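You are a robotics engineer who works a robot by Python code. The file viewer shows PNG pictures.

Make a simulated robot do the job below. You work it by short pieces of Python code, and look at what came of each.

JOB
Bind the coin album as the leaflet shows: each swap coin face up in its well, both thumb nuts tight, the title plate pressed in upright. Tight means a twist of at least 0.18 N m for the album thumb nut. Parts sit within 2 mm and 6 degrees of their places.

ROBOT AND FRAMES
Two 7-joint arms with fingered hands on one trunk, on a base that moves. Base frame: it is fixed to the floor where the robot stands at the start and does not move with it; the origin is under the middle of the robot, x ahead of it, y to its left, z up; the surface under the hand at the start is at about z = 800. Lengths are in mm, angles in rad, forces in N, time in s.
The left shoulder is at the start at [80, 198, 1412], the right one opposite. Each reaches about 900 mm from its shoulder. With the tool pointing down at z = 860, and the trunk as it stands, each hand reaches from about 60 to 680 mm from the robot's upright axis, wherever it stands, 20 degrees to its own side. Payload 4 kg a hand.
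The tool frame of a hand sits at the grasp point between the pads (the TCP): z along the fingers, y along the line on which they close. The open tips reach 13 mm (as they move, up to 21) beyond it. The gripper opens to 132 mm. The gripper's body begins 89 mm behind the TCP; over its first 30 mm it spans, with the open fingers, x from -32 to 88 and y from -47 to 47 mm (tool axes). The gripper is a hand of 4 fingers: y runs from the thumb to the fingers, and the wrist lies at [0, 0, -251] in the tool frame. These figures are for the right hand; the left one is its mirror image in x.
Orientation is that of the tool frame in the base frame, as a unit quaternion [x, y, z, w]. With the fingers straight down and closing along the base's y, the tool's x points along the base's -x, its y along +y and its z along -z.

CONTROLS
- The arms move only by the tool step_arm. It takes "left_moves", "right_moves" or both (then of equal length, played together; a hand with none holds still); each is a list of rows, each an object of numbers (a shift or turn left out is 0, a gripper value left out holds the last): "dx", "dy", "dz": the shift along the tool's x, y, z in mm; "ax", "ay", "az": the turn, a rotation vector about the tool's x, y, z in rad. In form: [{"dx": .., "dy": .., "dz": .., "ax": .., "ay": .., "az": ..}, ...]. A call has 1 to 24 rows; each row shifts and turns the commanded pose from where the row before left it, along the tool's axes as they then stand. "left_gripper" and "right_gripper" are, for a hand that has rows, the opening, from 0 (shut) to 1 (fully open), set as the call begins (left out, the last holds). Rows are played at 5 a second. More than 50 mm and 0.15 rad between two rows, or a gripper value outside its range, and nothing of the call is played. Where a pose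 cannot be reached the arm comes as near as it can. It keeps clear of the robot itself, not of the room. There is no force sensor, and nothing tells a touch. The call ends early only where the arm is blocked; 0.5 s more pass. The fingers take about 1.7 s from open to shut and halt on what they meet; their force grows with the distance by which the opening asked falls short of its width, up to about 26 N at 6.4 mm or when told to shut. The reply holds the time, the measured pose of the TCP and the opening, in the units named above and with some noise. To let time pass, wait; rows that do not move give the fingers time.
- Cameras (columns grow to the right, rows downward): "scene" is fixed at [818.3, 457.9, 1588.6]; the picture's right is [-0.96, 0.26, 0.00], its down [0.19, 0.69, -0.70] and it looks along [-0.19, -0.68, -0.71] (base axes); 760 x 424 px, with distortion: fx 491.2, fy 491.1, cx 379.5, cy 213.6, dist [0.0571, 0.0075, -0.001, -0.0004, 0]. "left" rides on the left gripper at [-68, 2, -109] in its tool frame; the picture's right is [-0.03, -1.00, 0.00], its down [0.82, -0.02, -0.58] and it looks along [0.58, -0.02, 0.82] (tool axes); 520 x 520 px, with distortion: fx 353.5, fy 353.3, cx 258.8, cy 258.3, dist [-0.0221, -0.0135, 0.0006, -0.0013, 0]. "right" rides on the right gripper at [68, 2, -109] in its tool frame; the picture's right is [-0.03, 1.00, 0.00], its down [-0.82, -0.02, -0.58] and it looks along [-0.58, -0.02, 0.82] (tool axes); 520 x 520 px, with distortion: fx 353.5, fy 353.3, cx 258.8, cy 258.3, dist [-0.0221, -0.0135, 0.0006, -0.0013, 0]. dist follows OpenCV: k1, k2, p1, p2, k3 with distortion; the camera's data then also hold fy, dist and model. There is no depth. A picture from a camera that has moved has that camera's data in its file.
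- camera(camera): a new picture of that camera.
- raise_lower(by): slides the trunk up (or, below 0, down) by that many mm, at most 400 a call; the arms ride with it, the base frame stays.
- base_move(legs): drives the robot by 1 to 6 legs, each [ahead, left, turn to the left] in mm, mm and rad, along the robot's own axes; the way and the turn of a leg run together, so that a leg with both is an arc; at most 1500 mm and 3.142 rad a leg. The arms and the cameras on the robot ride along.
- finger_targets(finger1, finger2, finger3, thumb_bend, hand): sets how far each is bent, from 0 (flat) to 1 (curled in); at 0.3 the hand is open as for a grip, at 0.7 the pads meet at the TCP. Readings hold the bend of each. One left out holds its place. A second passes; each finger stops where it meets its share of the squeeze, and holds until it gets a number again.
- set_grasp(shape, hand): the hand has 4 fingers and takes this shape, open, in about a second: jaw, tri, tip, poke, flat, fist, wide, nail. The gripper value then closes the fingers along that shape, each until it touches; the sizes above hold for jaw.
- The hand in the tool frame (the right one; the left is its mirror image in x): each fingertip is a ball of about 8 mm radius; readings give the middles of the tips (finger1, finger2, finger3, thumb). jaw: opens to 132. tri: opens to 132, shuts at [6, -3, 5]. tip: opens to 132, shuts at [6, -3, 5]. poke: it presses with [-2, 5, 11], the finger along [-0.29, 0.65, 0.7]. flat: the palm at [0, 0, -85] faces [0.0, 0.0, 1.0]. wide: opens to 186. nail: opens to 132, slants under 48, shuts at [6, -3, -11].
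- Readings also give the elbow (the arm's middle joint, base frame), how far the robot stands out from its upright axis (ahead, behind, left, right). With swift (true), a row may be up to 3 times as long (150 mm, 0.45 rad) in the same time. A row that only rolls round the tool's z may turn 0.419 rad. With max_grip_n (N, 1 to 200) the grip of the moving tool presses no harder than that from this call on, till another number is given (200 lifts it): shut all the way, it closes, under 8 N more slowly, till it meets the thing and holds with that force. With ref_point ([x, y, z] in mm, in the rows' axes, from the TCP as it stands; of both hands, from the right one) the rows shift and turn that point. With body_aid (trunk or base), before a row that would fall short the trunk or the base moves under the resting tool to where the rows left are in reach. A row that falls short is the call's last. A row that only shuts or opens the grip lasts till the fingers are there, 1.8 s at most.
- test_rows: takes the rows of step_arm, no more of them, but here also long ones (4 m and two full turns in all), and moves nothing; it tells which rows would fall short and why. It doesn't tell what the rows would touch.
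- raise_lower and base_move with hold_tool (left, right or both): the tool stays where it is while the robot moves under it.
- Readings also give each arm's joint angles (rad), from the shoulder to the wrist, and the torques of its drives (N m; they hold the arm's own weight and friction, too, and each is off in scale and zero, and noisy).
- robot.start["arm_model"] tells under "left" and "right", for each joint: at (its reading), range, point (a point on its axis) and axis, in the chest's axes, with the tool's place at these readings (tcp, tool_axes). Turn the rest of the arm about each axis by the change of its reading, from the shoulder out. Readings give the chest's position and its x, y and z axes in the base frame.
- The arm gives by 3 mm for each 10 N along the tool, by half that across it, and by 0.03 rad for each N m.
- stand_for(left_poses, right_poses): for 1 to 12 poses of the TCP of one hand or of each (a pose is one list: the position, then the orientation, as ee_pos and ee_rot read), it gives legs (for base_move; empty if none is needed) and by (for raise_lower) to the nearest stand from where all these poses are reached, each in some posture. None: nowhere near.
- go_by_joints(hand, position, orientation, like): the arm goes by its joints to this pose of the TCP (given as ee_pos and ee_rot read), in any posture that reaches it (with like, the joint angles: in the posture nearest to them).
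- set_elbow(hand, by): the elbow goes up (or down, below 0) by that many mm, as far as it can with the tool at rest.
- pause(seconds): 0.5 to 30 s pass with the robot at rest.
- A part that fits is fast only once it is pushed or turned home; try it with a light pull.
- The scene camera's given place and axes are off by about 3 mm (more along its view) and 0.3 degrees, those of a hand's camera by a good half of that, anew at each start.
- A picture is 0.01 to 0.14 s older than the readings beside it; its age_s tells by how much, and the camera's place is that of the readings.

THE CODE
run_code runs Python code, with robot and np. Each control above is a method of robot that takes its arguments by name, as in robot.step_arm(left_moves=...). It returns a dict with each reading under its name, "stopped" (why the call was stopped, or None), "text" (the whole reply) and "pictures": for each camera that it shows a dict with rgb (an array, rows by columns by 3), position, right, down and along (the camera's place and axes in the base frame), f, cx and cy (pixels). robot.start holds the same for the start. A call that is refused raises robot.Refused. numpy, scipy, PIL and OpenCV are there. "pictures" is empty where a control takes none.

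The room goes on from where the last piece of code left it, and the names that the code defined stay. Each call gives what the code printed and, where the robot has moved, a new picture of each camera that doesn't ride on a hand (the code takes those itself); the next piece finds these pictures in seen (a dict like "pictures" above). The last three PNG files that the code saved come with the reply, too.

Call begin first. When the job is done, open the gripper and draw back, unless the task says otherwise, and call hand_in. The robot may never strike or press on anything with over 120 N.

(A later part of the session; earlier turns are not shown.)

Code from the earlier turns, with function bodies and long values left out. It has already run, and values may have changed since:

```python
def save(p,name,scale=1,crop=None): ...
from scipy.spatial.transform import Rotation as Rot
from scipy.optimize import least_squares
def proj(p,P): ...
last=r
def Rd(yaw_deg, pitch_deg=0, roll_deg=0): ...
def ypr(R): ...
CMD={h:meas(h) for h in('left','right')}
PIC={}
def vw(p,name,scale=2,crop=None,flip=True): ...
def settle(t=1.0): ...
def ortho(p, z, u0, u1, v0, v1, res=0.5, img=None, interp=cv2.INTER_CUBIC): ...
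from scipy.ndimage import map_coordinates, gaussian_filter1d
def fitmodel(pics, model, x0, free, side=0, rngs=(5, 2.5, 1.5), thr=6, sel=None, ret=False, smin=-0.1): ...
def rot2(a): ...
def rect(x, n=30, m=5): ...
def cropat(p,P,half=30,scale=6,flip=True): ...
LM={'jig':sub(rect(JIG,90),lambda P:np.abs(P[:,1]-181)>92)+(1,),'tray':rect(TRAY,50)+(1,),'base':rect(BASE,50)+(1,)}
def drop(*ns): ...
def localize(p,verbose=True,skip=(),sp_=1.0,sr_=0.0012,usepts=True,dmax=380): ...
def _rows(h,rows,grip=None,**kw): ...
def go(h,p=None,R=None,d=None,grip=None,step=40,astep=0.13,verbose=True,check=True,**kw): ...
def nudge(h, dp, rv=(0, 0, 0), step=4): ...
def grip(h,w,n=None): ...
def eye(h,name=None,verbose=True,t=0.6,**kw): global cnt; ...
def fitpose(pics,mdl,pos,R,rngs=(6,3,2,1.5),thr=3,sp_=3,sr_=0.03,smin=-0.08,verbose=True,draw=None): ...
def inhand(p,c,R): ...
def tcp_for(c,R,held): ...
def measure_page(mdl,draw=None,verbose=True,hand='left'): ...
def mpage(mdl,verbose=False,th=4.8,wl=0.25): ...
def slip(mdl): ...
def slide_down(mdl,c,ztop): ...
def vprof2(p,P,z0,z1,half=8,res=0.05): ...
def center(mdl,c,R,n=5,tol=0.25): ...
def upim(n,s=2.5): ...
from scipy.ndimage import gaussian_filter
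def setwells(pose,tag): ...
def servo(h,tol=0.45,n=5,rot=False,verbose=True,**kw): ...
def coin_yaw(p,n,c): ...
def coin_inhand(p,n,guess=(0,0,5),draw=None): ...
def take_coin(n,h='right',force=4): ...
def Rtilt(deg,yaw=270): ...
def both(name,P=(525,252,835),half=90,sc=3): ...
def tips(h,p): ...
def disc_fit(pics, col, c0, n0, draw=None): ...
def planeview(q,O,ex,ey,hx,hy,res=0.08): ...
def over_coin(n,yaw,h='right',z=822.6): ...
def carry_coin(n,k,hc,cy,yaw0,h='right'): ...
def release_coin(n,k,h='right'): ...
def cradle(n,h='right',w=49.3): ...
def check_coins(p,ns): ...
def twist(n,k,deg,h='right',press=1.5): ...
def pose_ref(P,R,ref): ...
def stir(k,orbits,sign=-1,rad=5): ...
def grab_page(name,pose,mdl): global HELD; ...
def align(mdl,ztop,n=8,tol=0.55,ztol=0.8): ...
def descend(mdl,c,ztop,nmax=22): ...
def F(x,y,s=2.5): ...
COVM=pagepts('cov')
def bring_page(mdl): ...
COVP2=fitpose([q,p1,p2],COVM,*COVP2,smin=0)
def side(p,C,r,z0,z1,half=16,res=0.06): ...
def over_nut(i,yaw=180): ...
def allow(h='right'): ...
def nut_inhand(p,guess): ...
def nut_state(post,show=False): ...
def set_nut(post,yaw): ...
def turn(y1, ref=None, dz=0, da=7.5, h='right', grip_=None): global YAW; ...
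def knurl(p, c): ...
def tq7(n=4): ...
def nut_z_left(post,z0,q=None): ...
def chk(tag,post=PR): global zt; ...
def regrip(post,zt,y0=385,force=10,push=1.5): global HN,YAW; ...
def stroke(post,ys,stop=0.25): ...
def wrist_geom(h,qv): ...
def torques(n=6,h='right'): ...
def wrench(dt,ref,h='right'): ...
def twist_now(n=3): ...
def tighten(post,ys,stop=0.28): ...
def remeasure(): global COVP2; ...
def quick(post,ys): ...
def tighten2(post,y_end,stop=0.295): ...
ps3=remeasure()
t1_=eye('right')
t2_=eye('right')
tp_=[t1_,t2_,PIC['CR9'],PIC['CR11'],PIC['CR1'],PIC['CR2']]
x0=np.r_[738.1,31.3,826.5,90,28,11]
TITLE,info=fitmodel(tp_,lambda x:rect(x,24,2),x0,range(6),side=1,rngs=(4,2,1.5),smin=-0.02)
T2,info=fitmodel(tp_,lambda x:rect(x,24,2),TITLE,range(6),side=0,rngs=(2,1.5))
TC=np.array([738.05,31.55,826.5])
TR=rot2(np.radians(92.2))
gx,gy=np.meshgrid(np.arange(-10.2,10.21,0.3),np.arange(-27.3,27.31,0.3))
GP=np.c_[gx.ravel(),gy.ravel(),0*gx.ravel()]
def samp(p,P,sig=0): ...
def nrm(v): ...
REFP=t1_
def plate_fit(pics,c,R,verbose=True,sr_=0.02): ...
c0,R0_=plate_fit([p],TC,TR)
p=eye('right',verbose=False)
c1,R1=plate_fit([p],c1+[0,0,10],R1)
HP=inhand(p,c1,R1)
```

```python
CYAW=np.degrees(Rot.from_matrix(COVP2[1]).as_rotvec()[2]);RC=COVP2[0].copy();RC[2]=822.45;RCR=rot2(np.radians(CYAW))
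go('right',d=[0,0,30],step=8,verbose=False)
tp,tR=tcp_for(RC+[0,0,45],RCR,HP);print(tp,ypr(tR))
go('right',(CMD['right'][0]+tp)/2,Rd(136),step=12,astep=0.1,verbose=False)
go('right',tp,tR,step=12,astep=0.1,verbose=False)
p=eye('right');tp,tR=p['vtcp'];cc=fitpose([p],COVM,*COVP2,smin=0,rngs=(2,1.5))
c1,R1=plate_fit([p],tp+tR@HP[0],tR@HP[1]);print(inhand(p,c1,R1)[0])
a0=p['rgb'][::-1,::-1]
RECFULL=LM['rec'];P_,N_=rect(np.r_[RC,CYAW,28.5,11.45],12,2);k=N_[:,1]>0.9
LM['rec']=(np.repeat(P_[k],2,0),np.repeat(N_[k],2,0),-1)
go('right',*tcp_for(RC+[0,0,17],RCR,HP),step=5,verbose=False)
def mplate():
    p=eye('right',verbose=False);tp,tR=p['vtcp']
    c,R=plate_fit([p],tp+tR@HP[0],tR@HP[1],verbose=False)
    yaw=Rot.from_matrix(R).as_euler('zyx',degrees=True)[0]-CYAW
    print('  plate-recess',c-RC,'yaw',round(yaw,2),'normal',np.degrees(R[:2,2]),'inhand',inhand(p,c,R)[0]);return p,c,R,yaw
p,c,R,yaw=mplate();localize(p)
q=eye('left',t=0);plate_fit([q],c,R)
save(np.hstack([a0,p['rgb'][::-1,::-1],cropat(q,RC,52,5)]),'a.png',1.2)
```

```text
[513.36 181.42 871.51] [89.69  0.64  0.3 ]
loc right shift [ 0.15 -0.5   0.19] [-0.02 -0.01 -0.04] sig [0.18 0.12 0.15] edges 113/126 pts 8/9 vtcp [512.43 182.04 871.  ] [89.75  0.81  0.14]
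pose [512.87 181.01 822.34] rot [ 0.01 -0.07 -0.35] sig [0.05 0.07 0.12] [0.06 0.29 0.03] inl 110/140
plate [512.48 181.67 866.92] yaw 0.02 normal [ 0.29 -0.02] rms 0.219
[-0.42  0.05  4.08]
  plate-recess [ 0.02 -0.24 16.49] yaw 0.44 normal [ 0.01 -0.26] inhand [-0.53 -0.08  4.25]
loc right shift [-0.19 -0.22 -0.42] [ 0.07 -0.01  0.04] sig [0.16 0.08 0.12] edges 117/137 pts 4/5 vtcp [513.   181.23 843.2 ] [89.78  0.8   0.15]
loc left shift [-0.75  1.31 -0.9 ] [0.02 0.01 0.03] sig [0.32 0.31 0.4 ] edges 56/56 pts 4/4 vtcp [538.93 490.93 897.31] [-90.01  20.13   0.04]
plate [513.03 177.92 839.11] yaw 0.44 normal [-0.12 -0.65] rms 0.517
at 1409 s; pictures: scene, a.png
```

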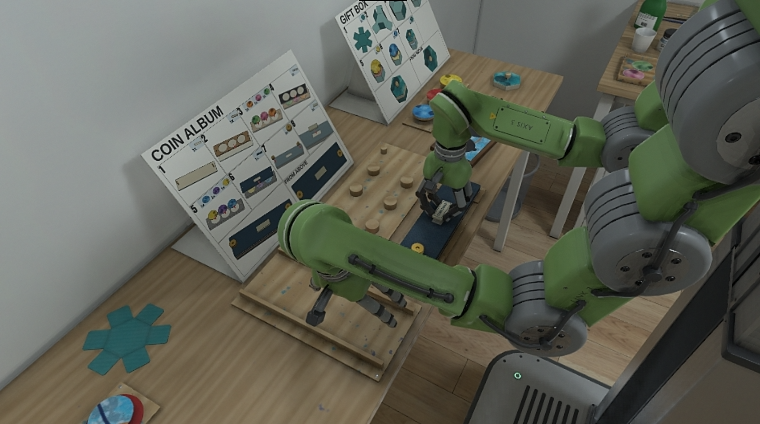

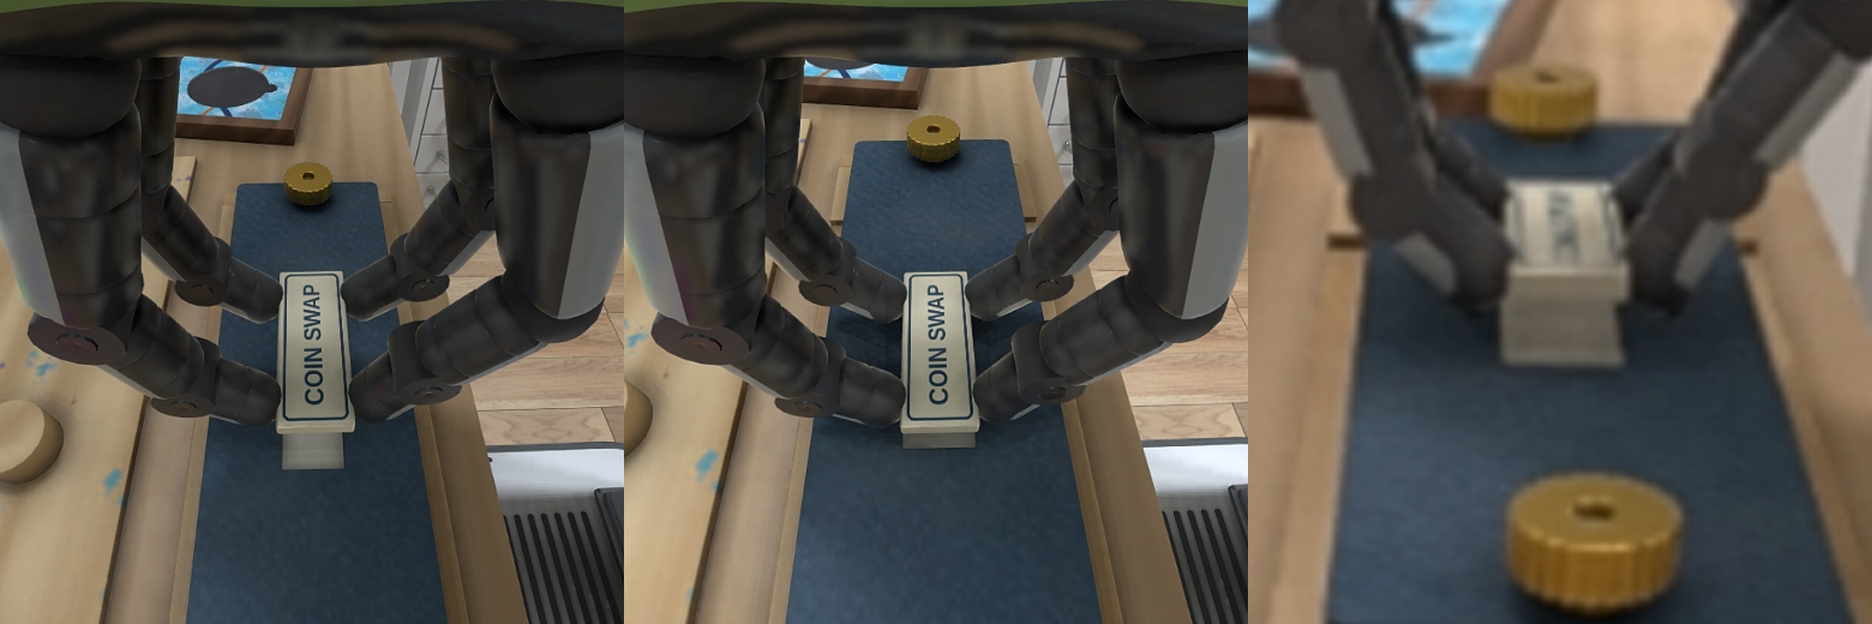

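```python
go('right',d=[0,0,-4.3],step=2,verbose=False)
ok=False
for i in range(12):
    p,c,R,yaw=mplate();e=RC+[0,0,12.2]-c
    if np.abs(e[:2]).max()<0.22 and abs(e[2])<0.6 and abs(yaw)<0.5: ok=True;break
    nudge('right',0.5*e,[0,0,np.radians(-0.5*yaw) if abs(yaw)>0.3 else 0])
if ok:
    _rows('right',[dict(dx=0)],30/131.6,max_grip_n=26);settle(1.0)
    p=eye('right',verbose=False);c,R=plate_fit([p],RC+[0,0,4],RCR);print(c-RC)
    q=eye('left',t=0,verbose=False)
    save(np.hstack([cropat(p,RC,130,3),cropat(q,RC,39,10)]),'a.png')
```

```text
plate-recess [-0.28 -0.37 12.25] yaw 0.45 normal [-0.05 -0.26] inhand [-0.53 -0.08  4.25]
  plate-recess [-0.27 -0.37 12.25] yaw 0.45 normal [-0.06 -0.27] inhand [-0.52 -0.08  4.24]
  plate-recess [-0.23 -0.45 11.74] yaw -0.05 normal [ 0.08 -0.26] inhand [-0.53 -0.08  4.25]
  plate-recess [ 0.65 -0.04 12.15] yaw -0.03 normal [ 0.14 -0.23] inhand [-0.53 -0.08  4.25]
  plate-recess [ 0.66 -0.05 12.14] yaw -0.04 normal [ 0.14 -0.21] inhand [-0.54 -0.08  4.26]
  plate-recess [-0.72  0.35 11.6 ] yaw -0.05 normal [ 0.04 -0.23] inhand [-0.53 -0.08  4.25]
  plate-recess [ 0.64 -0.14 12.07] yaw -0.04 normal [ 0.17 -0.28] inhand [-0.53 -0.08  4.26]
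  plate-recess [-0.29 -0.67 11.86] yaw -0.03 normal [ 0.04 -0.28] inhand [-0.53 -0.08  4.25]
  plate-recess [ 0.6  -0.27 12.26] yaw -0.04 normal [ 0.07 -0.24] inhand [-0.53 -0.08  4.25]
  plate-recess [-0.76  0.05 12.65] yaw -0.06 normal [-0.03 -0.24] inhand [-0.53 -0.08  4.26]
  plate-recess [-0.8   0.07 12.69] yaw -0.07 normal [-0.02 -0.26] inhand [-0.53 -0.08  4.25]
  plate-recess [ 0.08  0.51 12.1 ] yaw -0.04 normal [ 0.07 -0.19] inhand [-0.53 -0.08  4.25]
at 1422 s; pictures: scene
```

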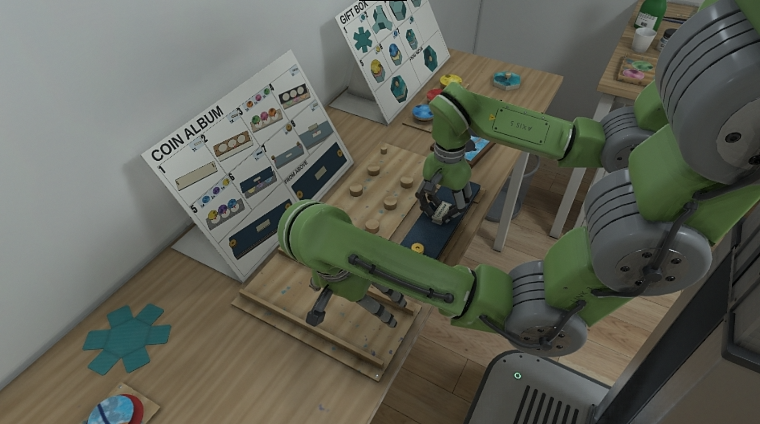

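```python
ok=False;rng_=np.random.default_rng(1)
for i in range(30):
    p,c,R,yaw=mplate();e=RC+[0,0,12.1]-c
    if np.abs(e[:2]).max()<0.24 and abs(e[2])<0.8 and abs(yaw)<0.5: ok=True;break
    nudge('right',0.35*e+rng_.normal(0,0.08,3))
if ok:
    _rows('right',[dict(dx=0)],30/131.6,max_grip_n=26);settle(1.0)
    p=eye('right',verbose=False);c,R=plate_fit([p],RC+[0,0,4],RCR);print(c-RC)
    q=eye('left',t=0,verbose=False)
    save(np.hstack([cropat(p,RC,130,3),cropat(q,RC,39,10)]),'a.png')
```

```text
plate-recess [ 0.59 -0.41 12.55] yaw -0.03 normal [ 0.11 -0.25] inhand [-0.53 -0.08  4.24]
  plate-recess [ 0.11  0.29 12.37] yaw -0.05 normal [ 0.12 -0.21] inhand [-0.53 -0.08  4.26]
  plate-recess [ 0.13  0.32 12.37] yaw -0.05 normal [ 0.12 -0.21] inhand [-0.53 -0.08  4.25]
  plate-recess [ 0.13  0.33 12.4 ] yaw -0.04 normal [ 0.13 -0.22] inhand [-0.53 -0.08  4.25]
  plate-recess [-0.74 -0.22 11.81] yaw -0.04 normal [ 0.13 -0.26] inhand [-0.53 -0.08  4.24]
  plate-recess [-0.76 -0.23 11.82] yaw -0.03 normal [ 0.14 -0.26] inhand [-0.53 -0.08  4.26]
  plate-recess [ 0.07  0.2  12.27] yaw -0.04 normal [ 0.11 -0.24] inhand [-0.54 -0.08  4.26]
plate [512.86 182.98 826.49] yaw -0.21 normal [ 0.01 -0.11] rms 0.143
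[-0.02  1.98  4.04]
at 1432 s; pictures: scene, a.png
```

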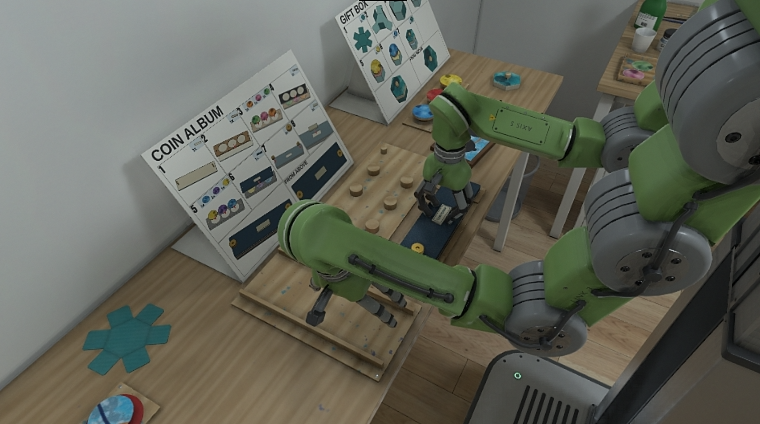

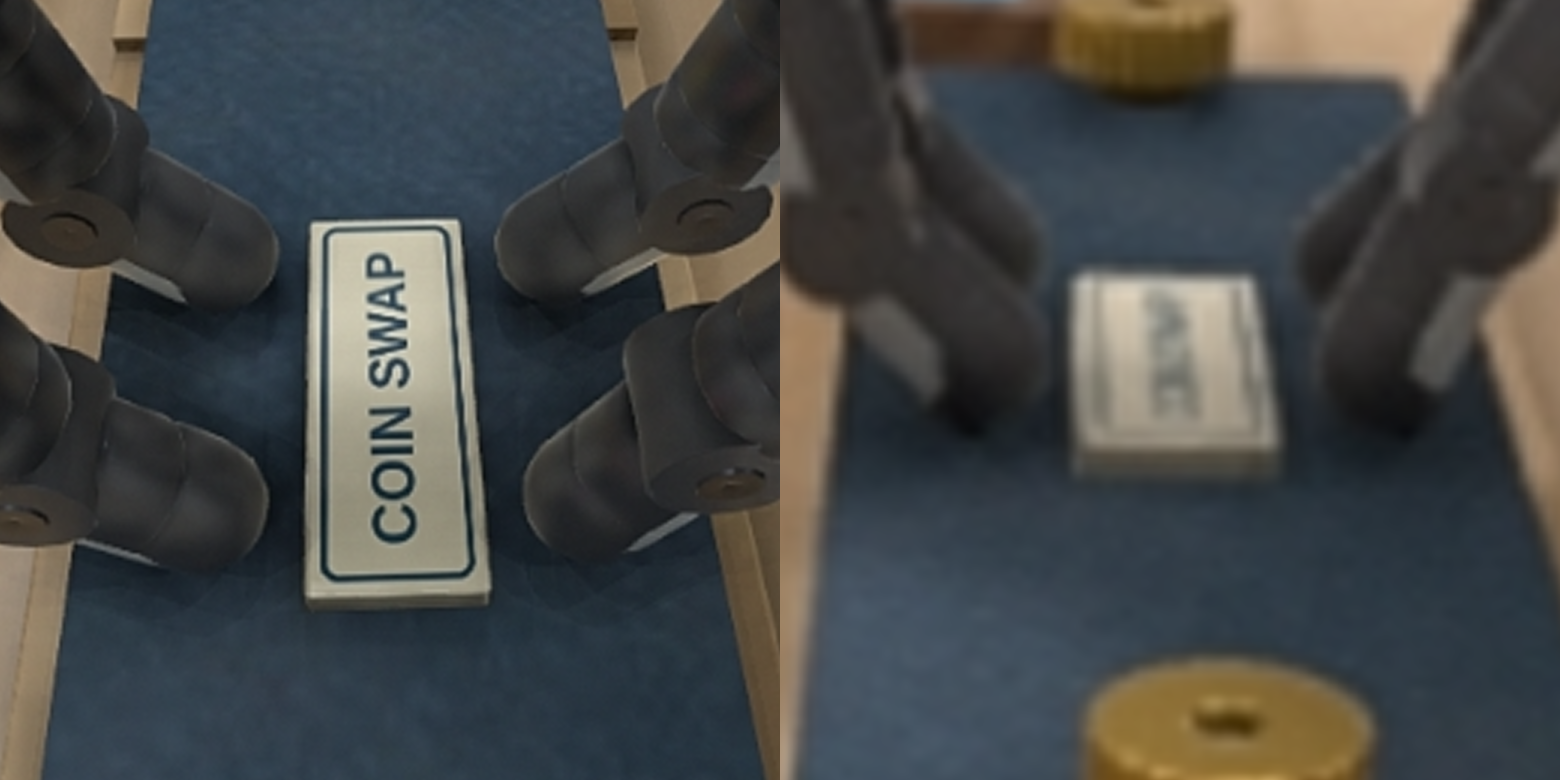

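```python
LM.pop('rec')
p0_=localize(p);plate_fit([p],RC+[0,0,4],RCR)
def survey_plate(name='a.png'):
    ps=[]
    go('right',[RC[0],RC[1],880],Rd(90),step=10,grip=1,verbose=False);ps.append(eye('right',t=1.0,verbose=False))
    go('right',[RC[0]+35,RC[1],885],Rd(180,10),verbose=False);ps.append(eye('right',verbose=False))
    go('right',[RC[0]+10,RC[1],870],Rd(180,-18),verbose=False);ps.append(eye('right',verbose=False))
    go('right',[RC[0],RC[1]-20,880],Rd(270),verbose=False);ps.append(eye('right',verbose=False))
    for pp in ps: plate_fit([pp],RC+[0,0,4],RCR)
    c,R=plate_fit(ps,RC+[0,0,4],RCR);print('rel',c-RC)
    a=np.vstack([ortho(ps[1],c[2],RC[0]-18,RC[0]+18,RC[1]-40,RC[1]+40,0.07),planeview(ps[2],np.array([RC[0]-11,RC[1],825]),np.array([0,-1.,0]),np.array([0,0,-1.]),40,9,0.07)[:,:1143]])
    save(a,name);return ps,c,R
ps4,c,R=survey_plate()
```

```text
loc right shift [-0.54  0.43 -0.13] [ 0.06 -0.    0.03] sig [0.15 0.33 0.11] edges 96/110 pts 0/2 vtcp [513.07 181.73 839.01] [89.29  0.78  0.24]
plate [512.86 181.46 826.46] yaw -0.2 normal [ 0.02 -0.17] rms 0.142
plate [512.8  180.96 825.96] yaw -0.13 normal [-0.07  0.11] rms 0.14
plate [512.84 181.25 826.09] yaw -0.19 normal [-0.02  0.32] rms 0.136
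plate [513.04 181.35 826.12] yaw -0.33 normal [0.06 0.21] rms 0.131
plate [512.79 180.62 827.56] yaw -0.29 normal [0.16 1.1 ] rms 0.139
plate [512.82 181.24 826.42] yaw -0.21 normal [0.27 0.11] rms 0.147
rel [-0.07  0.24  3.97]
at 1443 s; pictures: scene, a.png
```

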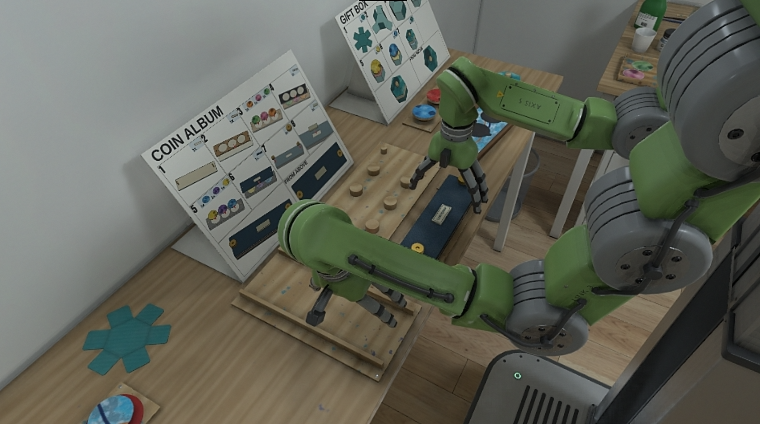

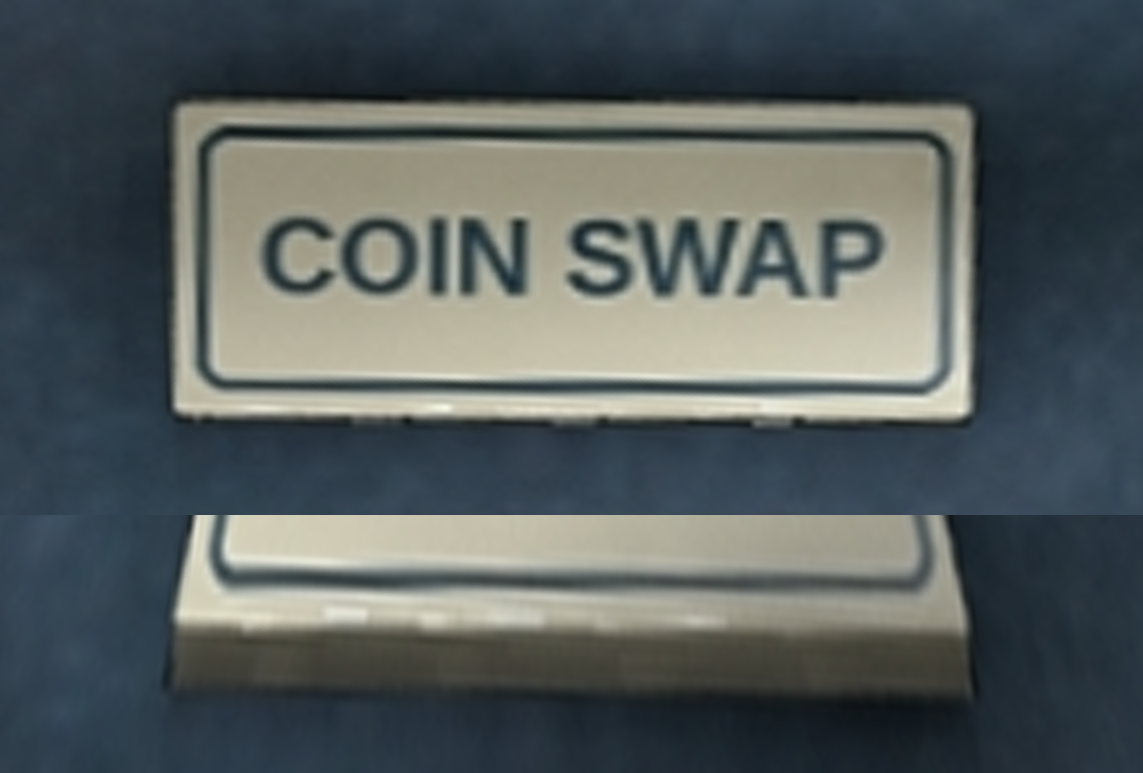

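```python
go('left',[525,400,880],Rd(-90,20),verbose=False)
go('right',[RC[0],RC[1],880],Rd(90),verbose=False)
grip('right',0,26)
go('right',[RC[0],RC[1],845],step=6,verbose=False);p=servo('right',tol=0.5)
q0=eye('left',t=0);t0=torques(4)
def endview(q): return planeview(q,np.array([RC[0],RC[1]+28,826]),np.array([1.,0,0]),np.array([0,0,-1.]),15,8,0.08)
def endz(q):
    # height of the plate's end face: top edge and foot
    zs=np.arange(819,830,0.02);us=RC[0]+np.arange(-3,3.1,0.5)
    Q=np.stack([np.tile(us,len(zs)),np.full(len(zs)*len(us),RC[1]+28.2),np.repeat(zs,len(us))],1)
    v=samp(q,Q).reshape(len(zs),-1).mean(1);g=gaussian_filter1d(v,12,order=1)
    k=(zs>824.2)&(zs<827.3);k2=(zs>820.5)&(zs<823.8)
    return round(zs[k][g[k].argmax()]-zs[k2][g[k2].argmax()],2)
ims=[endview(q0)];print('proud',endz(q0))
for i in range(6):
    go('right',d=[0,0,-4 if i==0 else -2.0],step=1,verbose=False)
    w=wrench(torques(2)-t0,np.array([0,0,15.]));p=eye('right',verbose=False,t=0);q=eye('left',t=0,verbose=False)
    print('cmd',CMD['right'][0][2],'tcp',p['vtcp'][0]-[RC[0],RC[1],0],'F',w[:3].round(1),'proud',endz(q),'tips z',np.array(last['right_fingertips'])[:,2])
    ims.append(endview(q))
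ims.append(np.zeros_like(ims[0]))
save(np.vstack([np.hstack(ims[:4]),np.hstack(ims[4:])]),'a.png')
```

```text
right width 0.0 [[17.5, 3.7, 4.9], [-17.8, 5.2, 5.1], [-17.9, -3.4, 4.8], [18.2, -4.7, 4.2]]
 servo 1 at [512.71 181.49 844.89] err [-0.18  0.49 -0.11] [ 0.1  -0.06 -0.37]
loc left shift [0.61 0.39 0.1 ] [-0.02  0.01  0.02] sig [0.27 0.39 0.28] edges 93/93 pts 2/2 vtcp [523.1  400.78 878.81] [-90.06  20.13   0.12]
proud 2.88
cmd 841.0 tcp [  0.14  -0.44 841.97] F [-0.1 -0.   3.6] proud 2.86 tips z [4.9 5.1 4.8 4.2]
cmd 839.0 tcp [  0.14  -0.25 841.86] F [-0.1  0.2  8.9] proud 2.86 tips z [4.9 5.1 4.8 4.2]
cmd 837.0 tcp [  0.32  -0.51 841.71] F [ 1.6  2.6 11.8] proud 2.9 tips z [4.9 5.1 5.1 3.9]
cmd 835.0 tcp [  0.27  -0.21 841.65] F [ 1.2  1.8 15.9] proud 2.94 tips z [4.9 5.1 5.  3.9]
cmd 833.0 tcp [  0.47  -0.15 841.54] F [ 3.2  3.7 20.7] proud 2.94 tips z [4.9 5.1 4.8 3.9]
cmd 831.0 tcp [  0.39  -0.18 841.49] F [ 2.6  2.9 22.7] proud 3.0 tips z [4.9 5.1 4.8 3.9]
at 1471 s; pictures: scene, a.png
```

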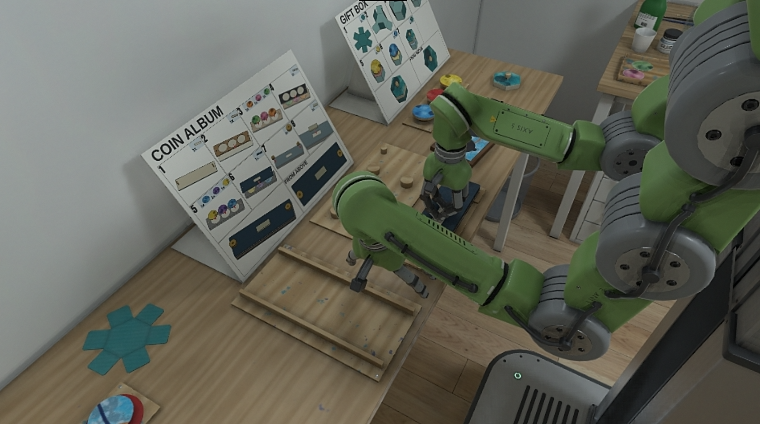

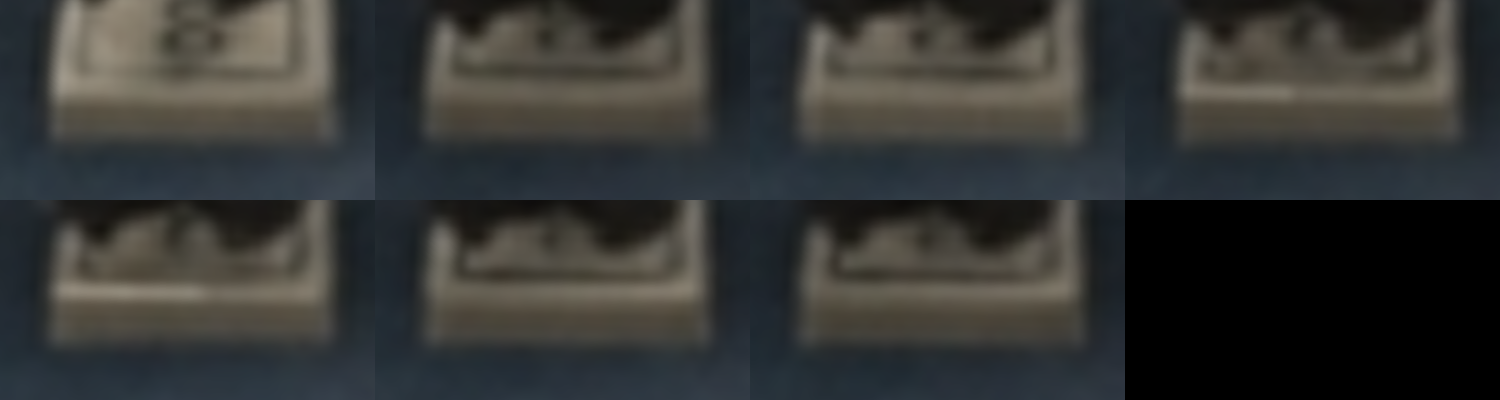

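```python
def fz(dt):
    ax,pt=wrist_geom('right',last['right_joint angles'])
    J=np.c_[np.cross(ax,(np.array([0,0,15.])-pt)/1000),ax];sg=np.array([.5,.8,.6,.5,.08,.08,.03]);pr=np.array([30,30,200,.2,.1,.2])
    return np.linalg.lstsq(np.r_[J/sg[:,None],np.diag(1/pr)],np.r_[dt/sg,np.zeros(6)],rcond=None)[0][:3]
def prof(q):
    zs=np.arange(819,832,0.02);us=RC[0]+np.arange(-6,6.1,0.5)
    Q=np.stack([np.tile(us,len(zs)),np.full(len(zs)*len(us),RC[1]+28.2),np.repeat(zs,len(us))],1)
    v=samp(q,Q).reshape(len(zs),-1).mean(1);g=gaussian_filter1d(v,12,order=1)
    k=(zs>826.6)&(zs<829.2);k2=(zs>820.0)&(zs<823.3)
    a,b=zs[k][gaussian_filter1d(v,10)[k].argmin()],zs[k2][g[k2].argmax()];return round(a,2),round(b,2),round(a-b,2)
print('before',prof(q0),'now',prof(q),fz(torques(2)-t0))
ims=[endview(q0),endview(q)]
for i in range(4):
    go('right',d=[0,0,-2.0],step=1,verbose=False)
    w=fz(torques(2)-t0);p=eye('right',verbose=False,t=0);q=eye('left',t=0,verbose=False)
    print('cmd',CMD['right'][0][2],'tcp',p['vtcp'][0]-[RC[0],RC[1],0],'F',w.round(1),prof(q),'tips z',np.array(last['right_fingertips'])[:,2])
    ims.append(endview(q))
    if w[2]>52: break
go('right',[RC[0],RC[1],846],step=3,verbose=False)
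q=eye('left',verbose=False);print('after',prof(q));ims.append(endview(q))
while len(ims)<8: ims.append(np.zeros_like(ims[0]))
save(np.vstack([np.hstack(ims[:4]),np.hstack(ims[4:])]),'a.png')
```

```text
before (np.float64(828.32), np.float64(823.0), np.float64(5.32)) now (np.float64(828.06), np.float64(822.62), np.float64(5.44)) [ 2.6   3.02 23.14]
cmd 829.0 tcp [  0.33   0.14 841.52] F [ 3.4  3.6 28. ] (np.float64(828.08), np.float64(822.7), np.float64(5.38)) tips z [5.1 5.1 5.4 3.9]
cmd 827.0 tcp [  0.33   0.19 841.44] F [ 4.1  4.  32.1] (np.float64(828.02), np.float64(822.62), np.float64(5.4)) tips z [4.3 5.1 4.6 3.9]
cmd 825.0 tcp [  0.52   0.07 841.27] F [ 5.   4.9 36.7] (np.float64(828.28), np.float64(822.78), np.float64(5.5)) tips z [4.3 5.1 5.2 3.9]
cmd 823.0 tcp [  0.62   0.26 841.26] F [ 5.8  5.8 41. ] (np.float64(827.62), np.float64(822.18), np.float64(5.44)) tips z [4.3 5.2 5.2 3.9]
after (np.float64(828.08), np.float64(822.76), np.float64(5.32))
at 1481 s; pictures: scene, a.png
```

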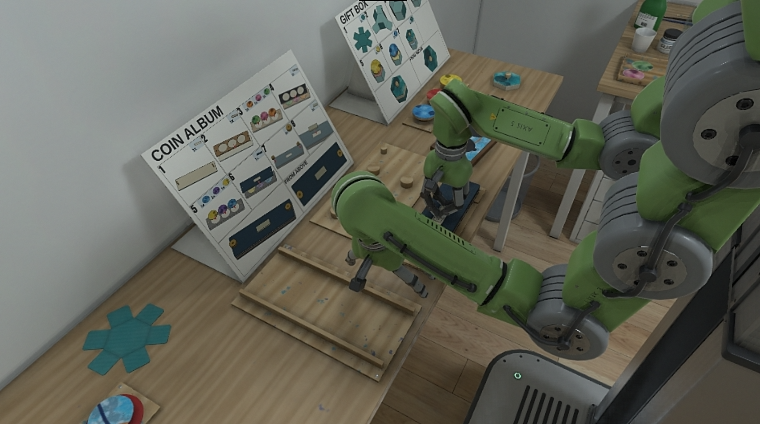

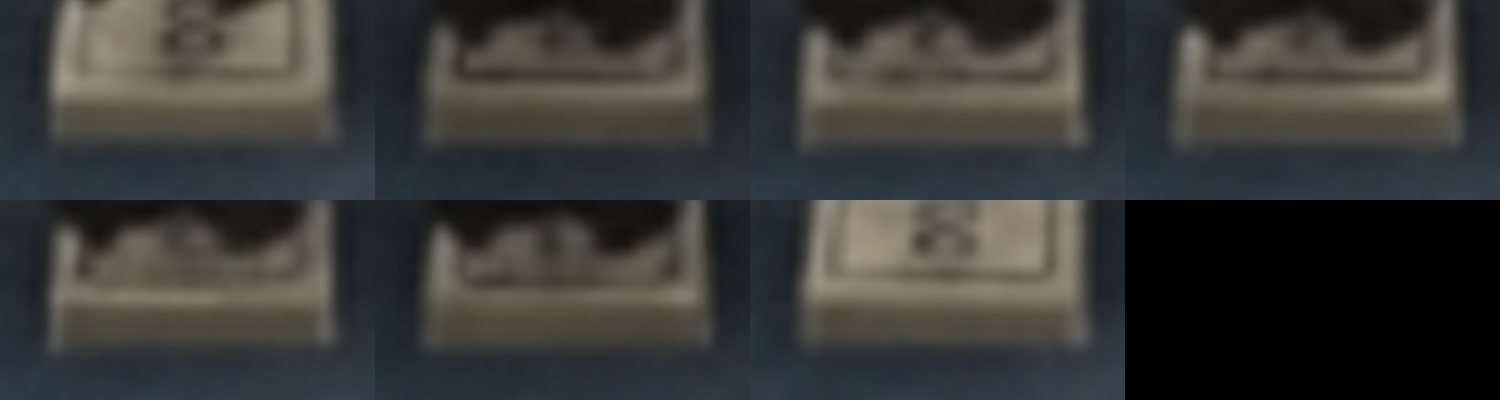

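```python
p=eye('left'); vw(p,'a.png',2)
s=robot.camera(camera='scene')
from PIL import Image
Image.fromarray(s['pictures']['scene']['rgb']).resize((1520,848),Image.LANCZOS).save('b.png')
print(s['text'][:1500])
```

```text
loc left shift [-0.43  1.25 -0.87] [-0.    0.   -0.07] sig [0.27 0.38 0.29] edges 94/94 pts 3/3 vtcp [523.65 400.85 878.72] [-90.26  20.08   0.08]
taken
at 1482 s; pictures: scene, a.png, b.png
```

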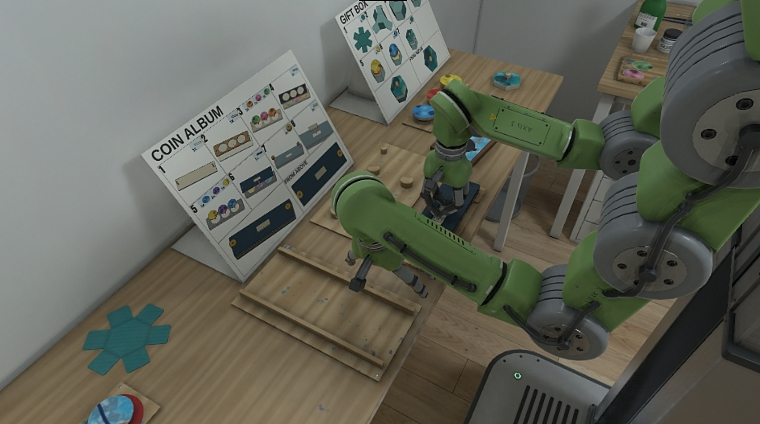

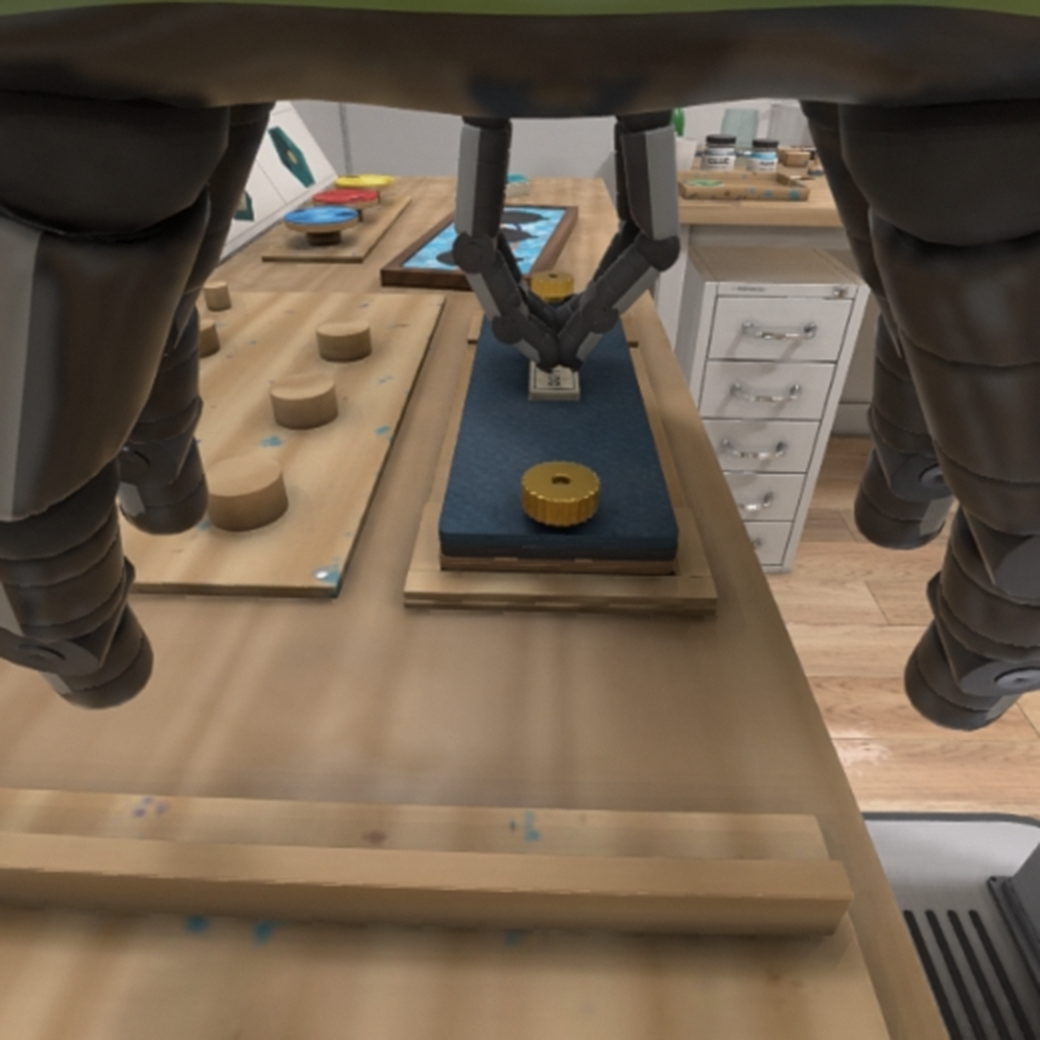

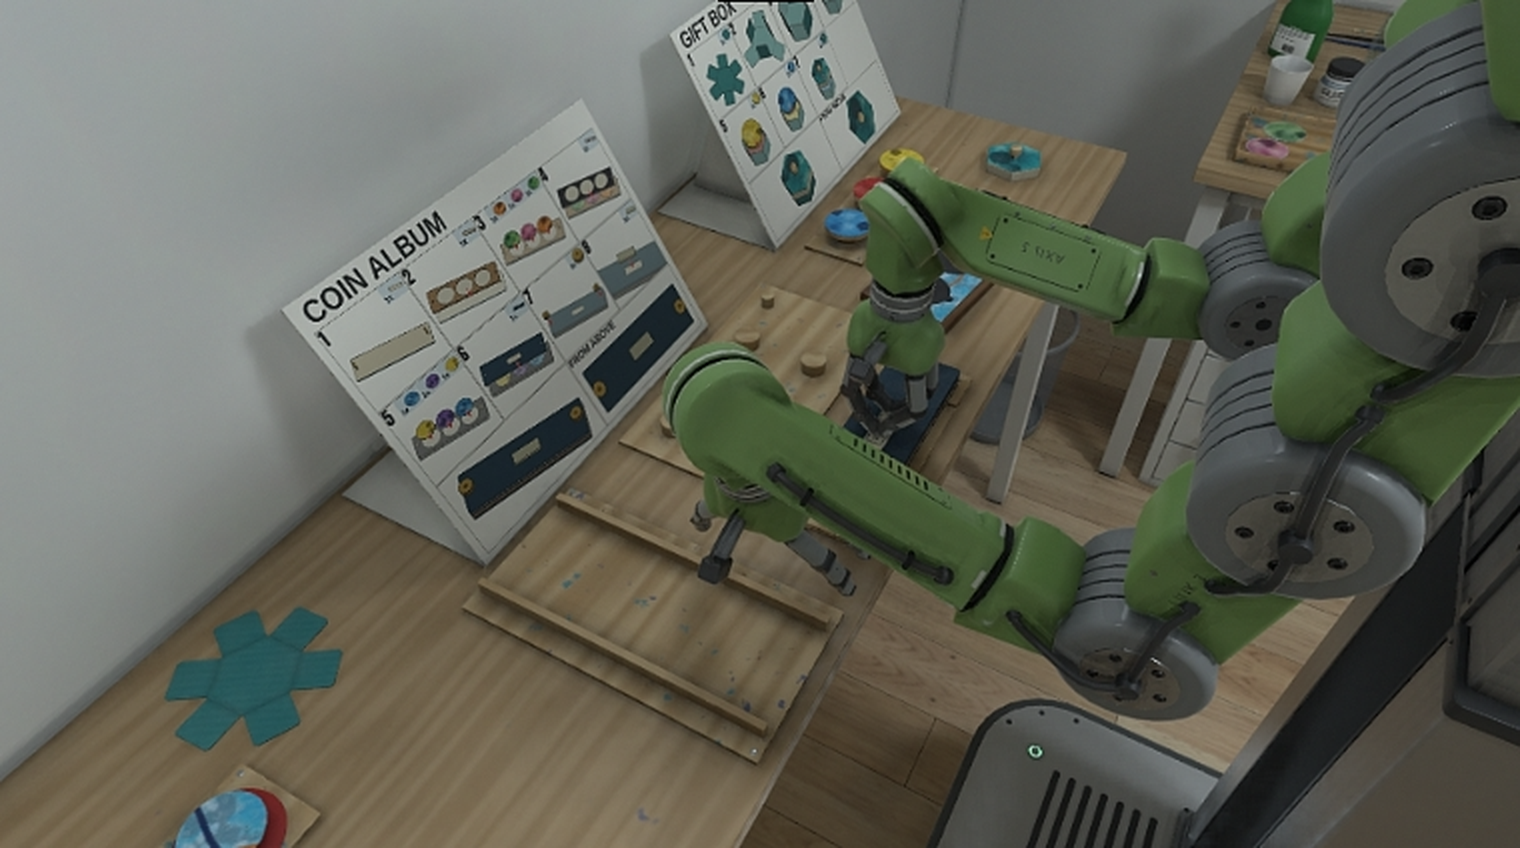

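```python
go('right',[RC[0],RC[1],875],Rd(90),step=10)
r=robot.set_grasp(shape='nail',hand='right')
print(r['text'][:1500])
grip('right',34,3)
print(GP.min(0),GP.max(0))
q=eye('left'); vw(q,'a.png',4,crop=(170,290,320,480))
p=eye('right'); vw(p,'b.png',2)
```

```text
right pos [513.61 180.46 876.5 ] ypr [89.54  0.21 -0.09] err [ 0.72 -0.54  1.5 ] [ 0.21 -0.09 -0.46] w 0.0 stopped None
clock: 1483.6
left_ee_pos: [655.2, -77.1, 879.0]
left_ee_rot: [-0.384, 0.907, -0.068, -0.159]
left_gripper_width: 132.2
left_shape: jaw
left_bend: [0.3, 0.3, 0.29, 0.3]
left_fingertips: [[-18.1, 73.7, 4.4], [17.7, 74.3, 4.8], [17.7, -73.8, 6.5], [-17.5, -73.2, 6.4]]
left_joint angles: [0.091, 0.042, -0.038, 1.943, 2.501, 2.539, -0.963]
left_joint torques: [0.03, 7.22, 8.03, 6.43, 0.34, 0.16, -0.11]
left_elbow: [483.0, 176.4, 1038.6]
right_ee_pos: [494.7, -227.0, 876.1]
right_ee_rot: [0.922, 0.387, 0.001, 0.0]
right_gripper_width: 120.9
right_shape: nail
right_bend: [0.33, 0.32, 0.32, 0.34]
right_fingertips: [[18.2, 68.6, 6.5], [-18.3, 70.1, 7.3], [-19.0, -69.8, 7.1], [17.8, -68.2, 7.2]]
right_joint angles: [-0.342, -0.129, 0.372, 1.693, 2.152, 2.508, 2.494]
right_joint torques: [0.23, 8.05, 8.32, 6.88, 0.17, 0.1, 0.1]
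right_elbow: [220.9, -103.2, 1053.5]
trunk travel left (down, up): [-782.0, 58.0]
robot x, y, heading: [256.9, 119.1, -0.776]
stands out: [506.0, 275.0, 283.0, 284.0]
chest position: [254.8, 116.0, 1373.9]
chest axes: [[0.7151, -0.699, -0.0016], [0.699, 0.7151, -0.0003], [0.0014, -0.0009, 1.0]]
right width 34.1 [[18.0, 25.5, -11.4], [-17.7, 25.0, -10.7], [-18.1, -24.3, -11.3], [18.3, -25.1, -10.5]]
[-10.2 -27.3   0. ] [10.2 27.3  0. ]
loc left shift [-0.39  1.21 -0.86] [-0.   -0.   -0.06] sig [0.27 0.36 0.29] edges 94/94 pts 3/3 vtcp [523.66 400.84 878.48] [-90.26  20.08   0.08]
loc right shift [-0.71 -0.88 -0.04] [0.07 0.03 0.05] sig [0.19 0.37 0.2 ] edges 55/98 pts 12/14 vtcp [513.47 179.54 875.88] [89.66  0.1  -0.17]
at 1488 s; pictures: scene, a.png, b.png
```

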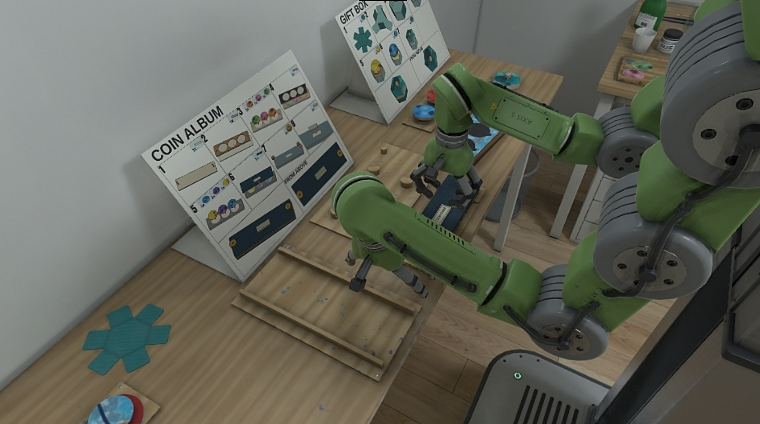

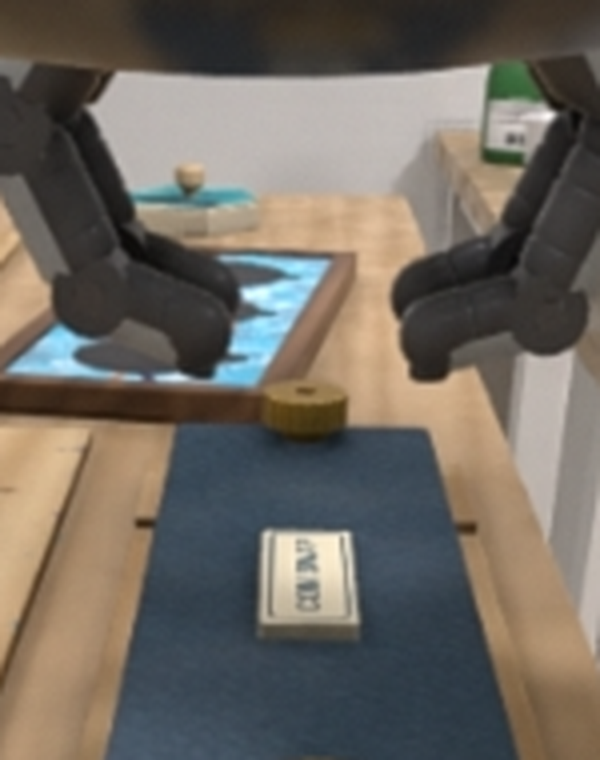

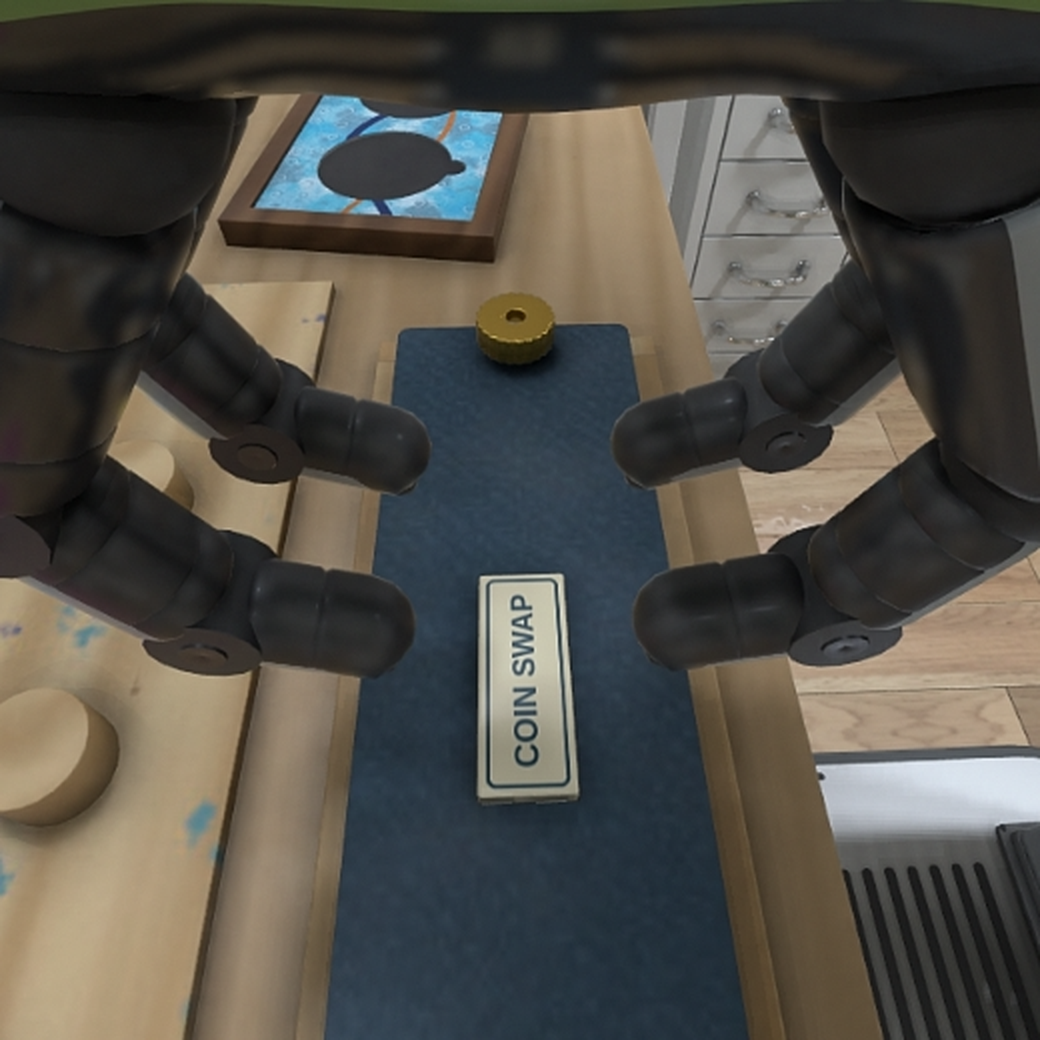

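```python
go('right',[RC[0],RC[1],835],Rd(90+CYAW),step=8)
p=servo('right')
q=eye('left')
a=planeview(q,np.array([RC[0],RC[1]+18,832]),np.array([1.,0,0]),np.array([0,0,-1.]),45,25,0.08)
a=np.ascontiguousarray(a)
import cv2
for z in range(815,856,5):
    y=int((832+25-z)/0.08); cv2.line(a,(0,y),(40,y),(255,255,0),1); cv2.putText(a,str(z),(42,y+4),0,0.45,(255,255,0),1)
save(a,'a.png'); vw(p,'b.png',2)
print(prof(q), last['right_fingertips'])
```

```text
right pos [512.89 179.9  835.8 ] ypr [89.18  0.04  0.11] err [ 0.   -1.09  0.8 ] [ 0.05  0.11 -0.48] w 34.1 stopped None
 servo 1 at [513.02 181.27 834.96] err [ 0.13  0.27 -0.04] [ 0.01  0.01 -0.47]
loc left shift [-0.41  1.12 -0.84] [-0.   -0.   -0.06] sig [0.27 0.42 0.29] edges 92/93 pts 2/2 vtcp [523.65 400.75 878.51] [-90.26  20.08   0.08]
(np.float64(826.62), np.float64(822.56), np.float64(4.06)) [[18.0, 25.5, -11.4], [-17.7, 25.0, -10.7], [-18.1, -24.3, -11.3], [18.3, -25.1, -10.5]]
at 1492 s; pictures: scene, a.png, b.png
```

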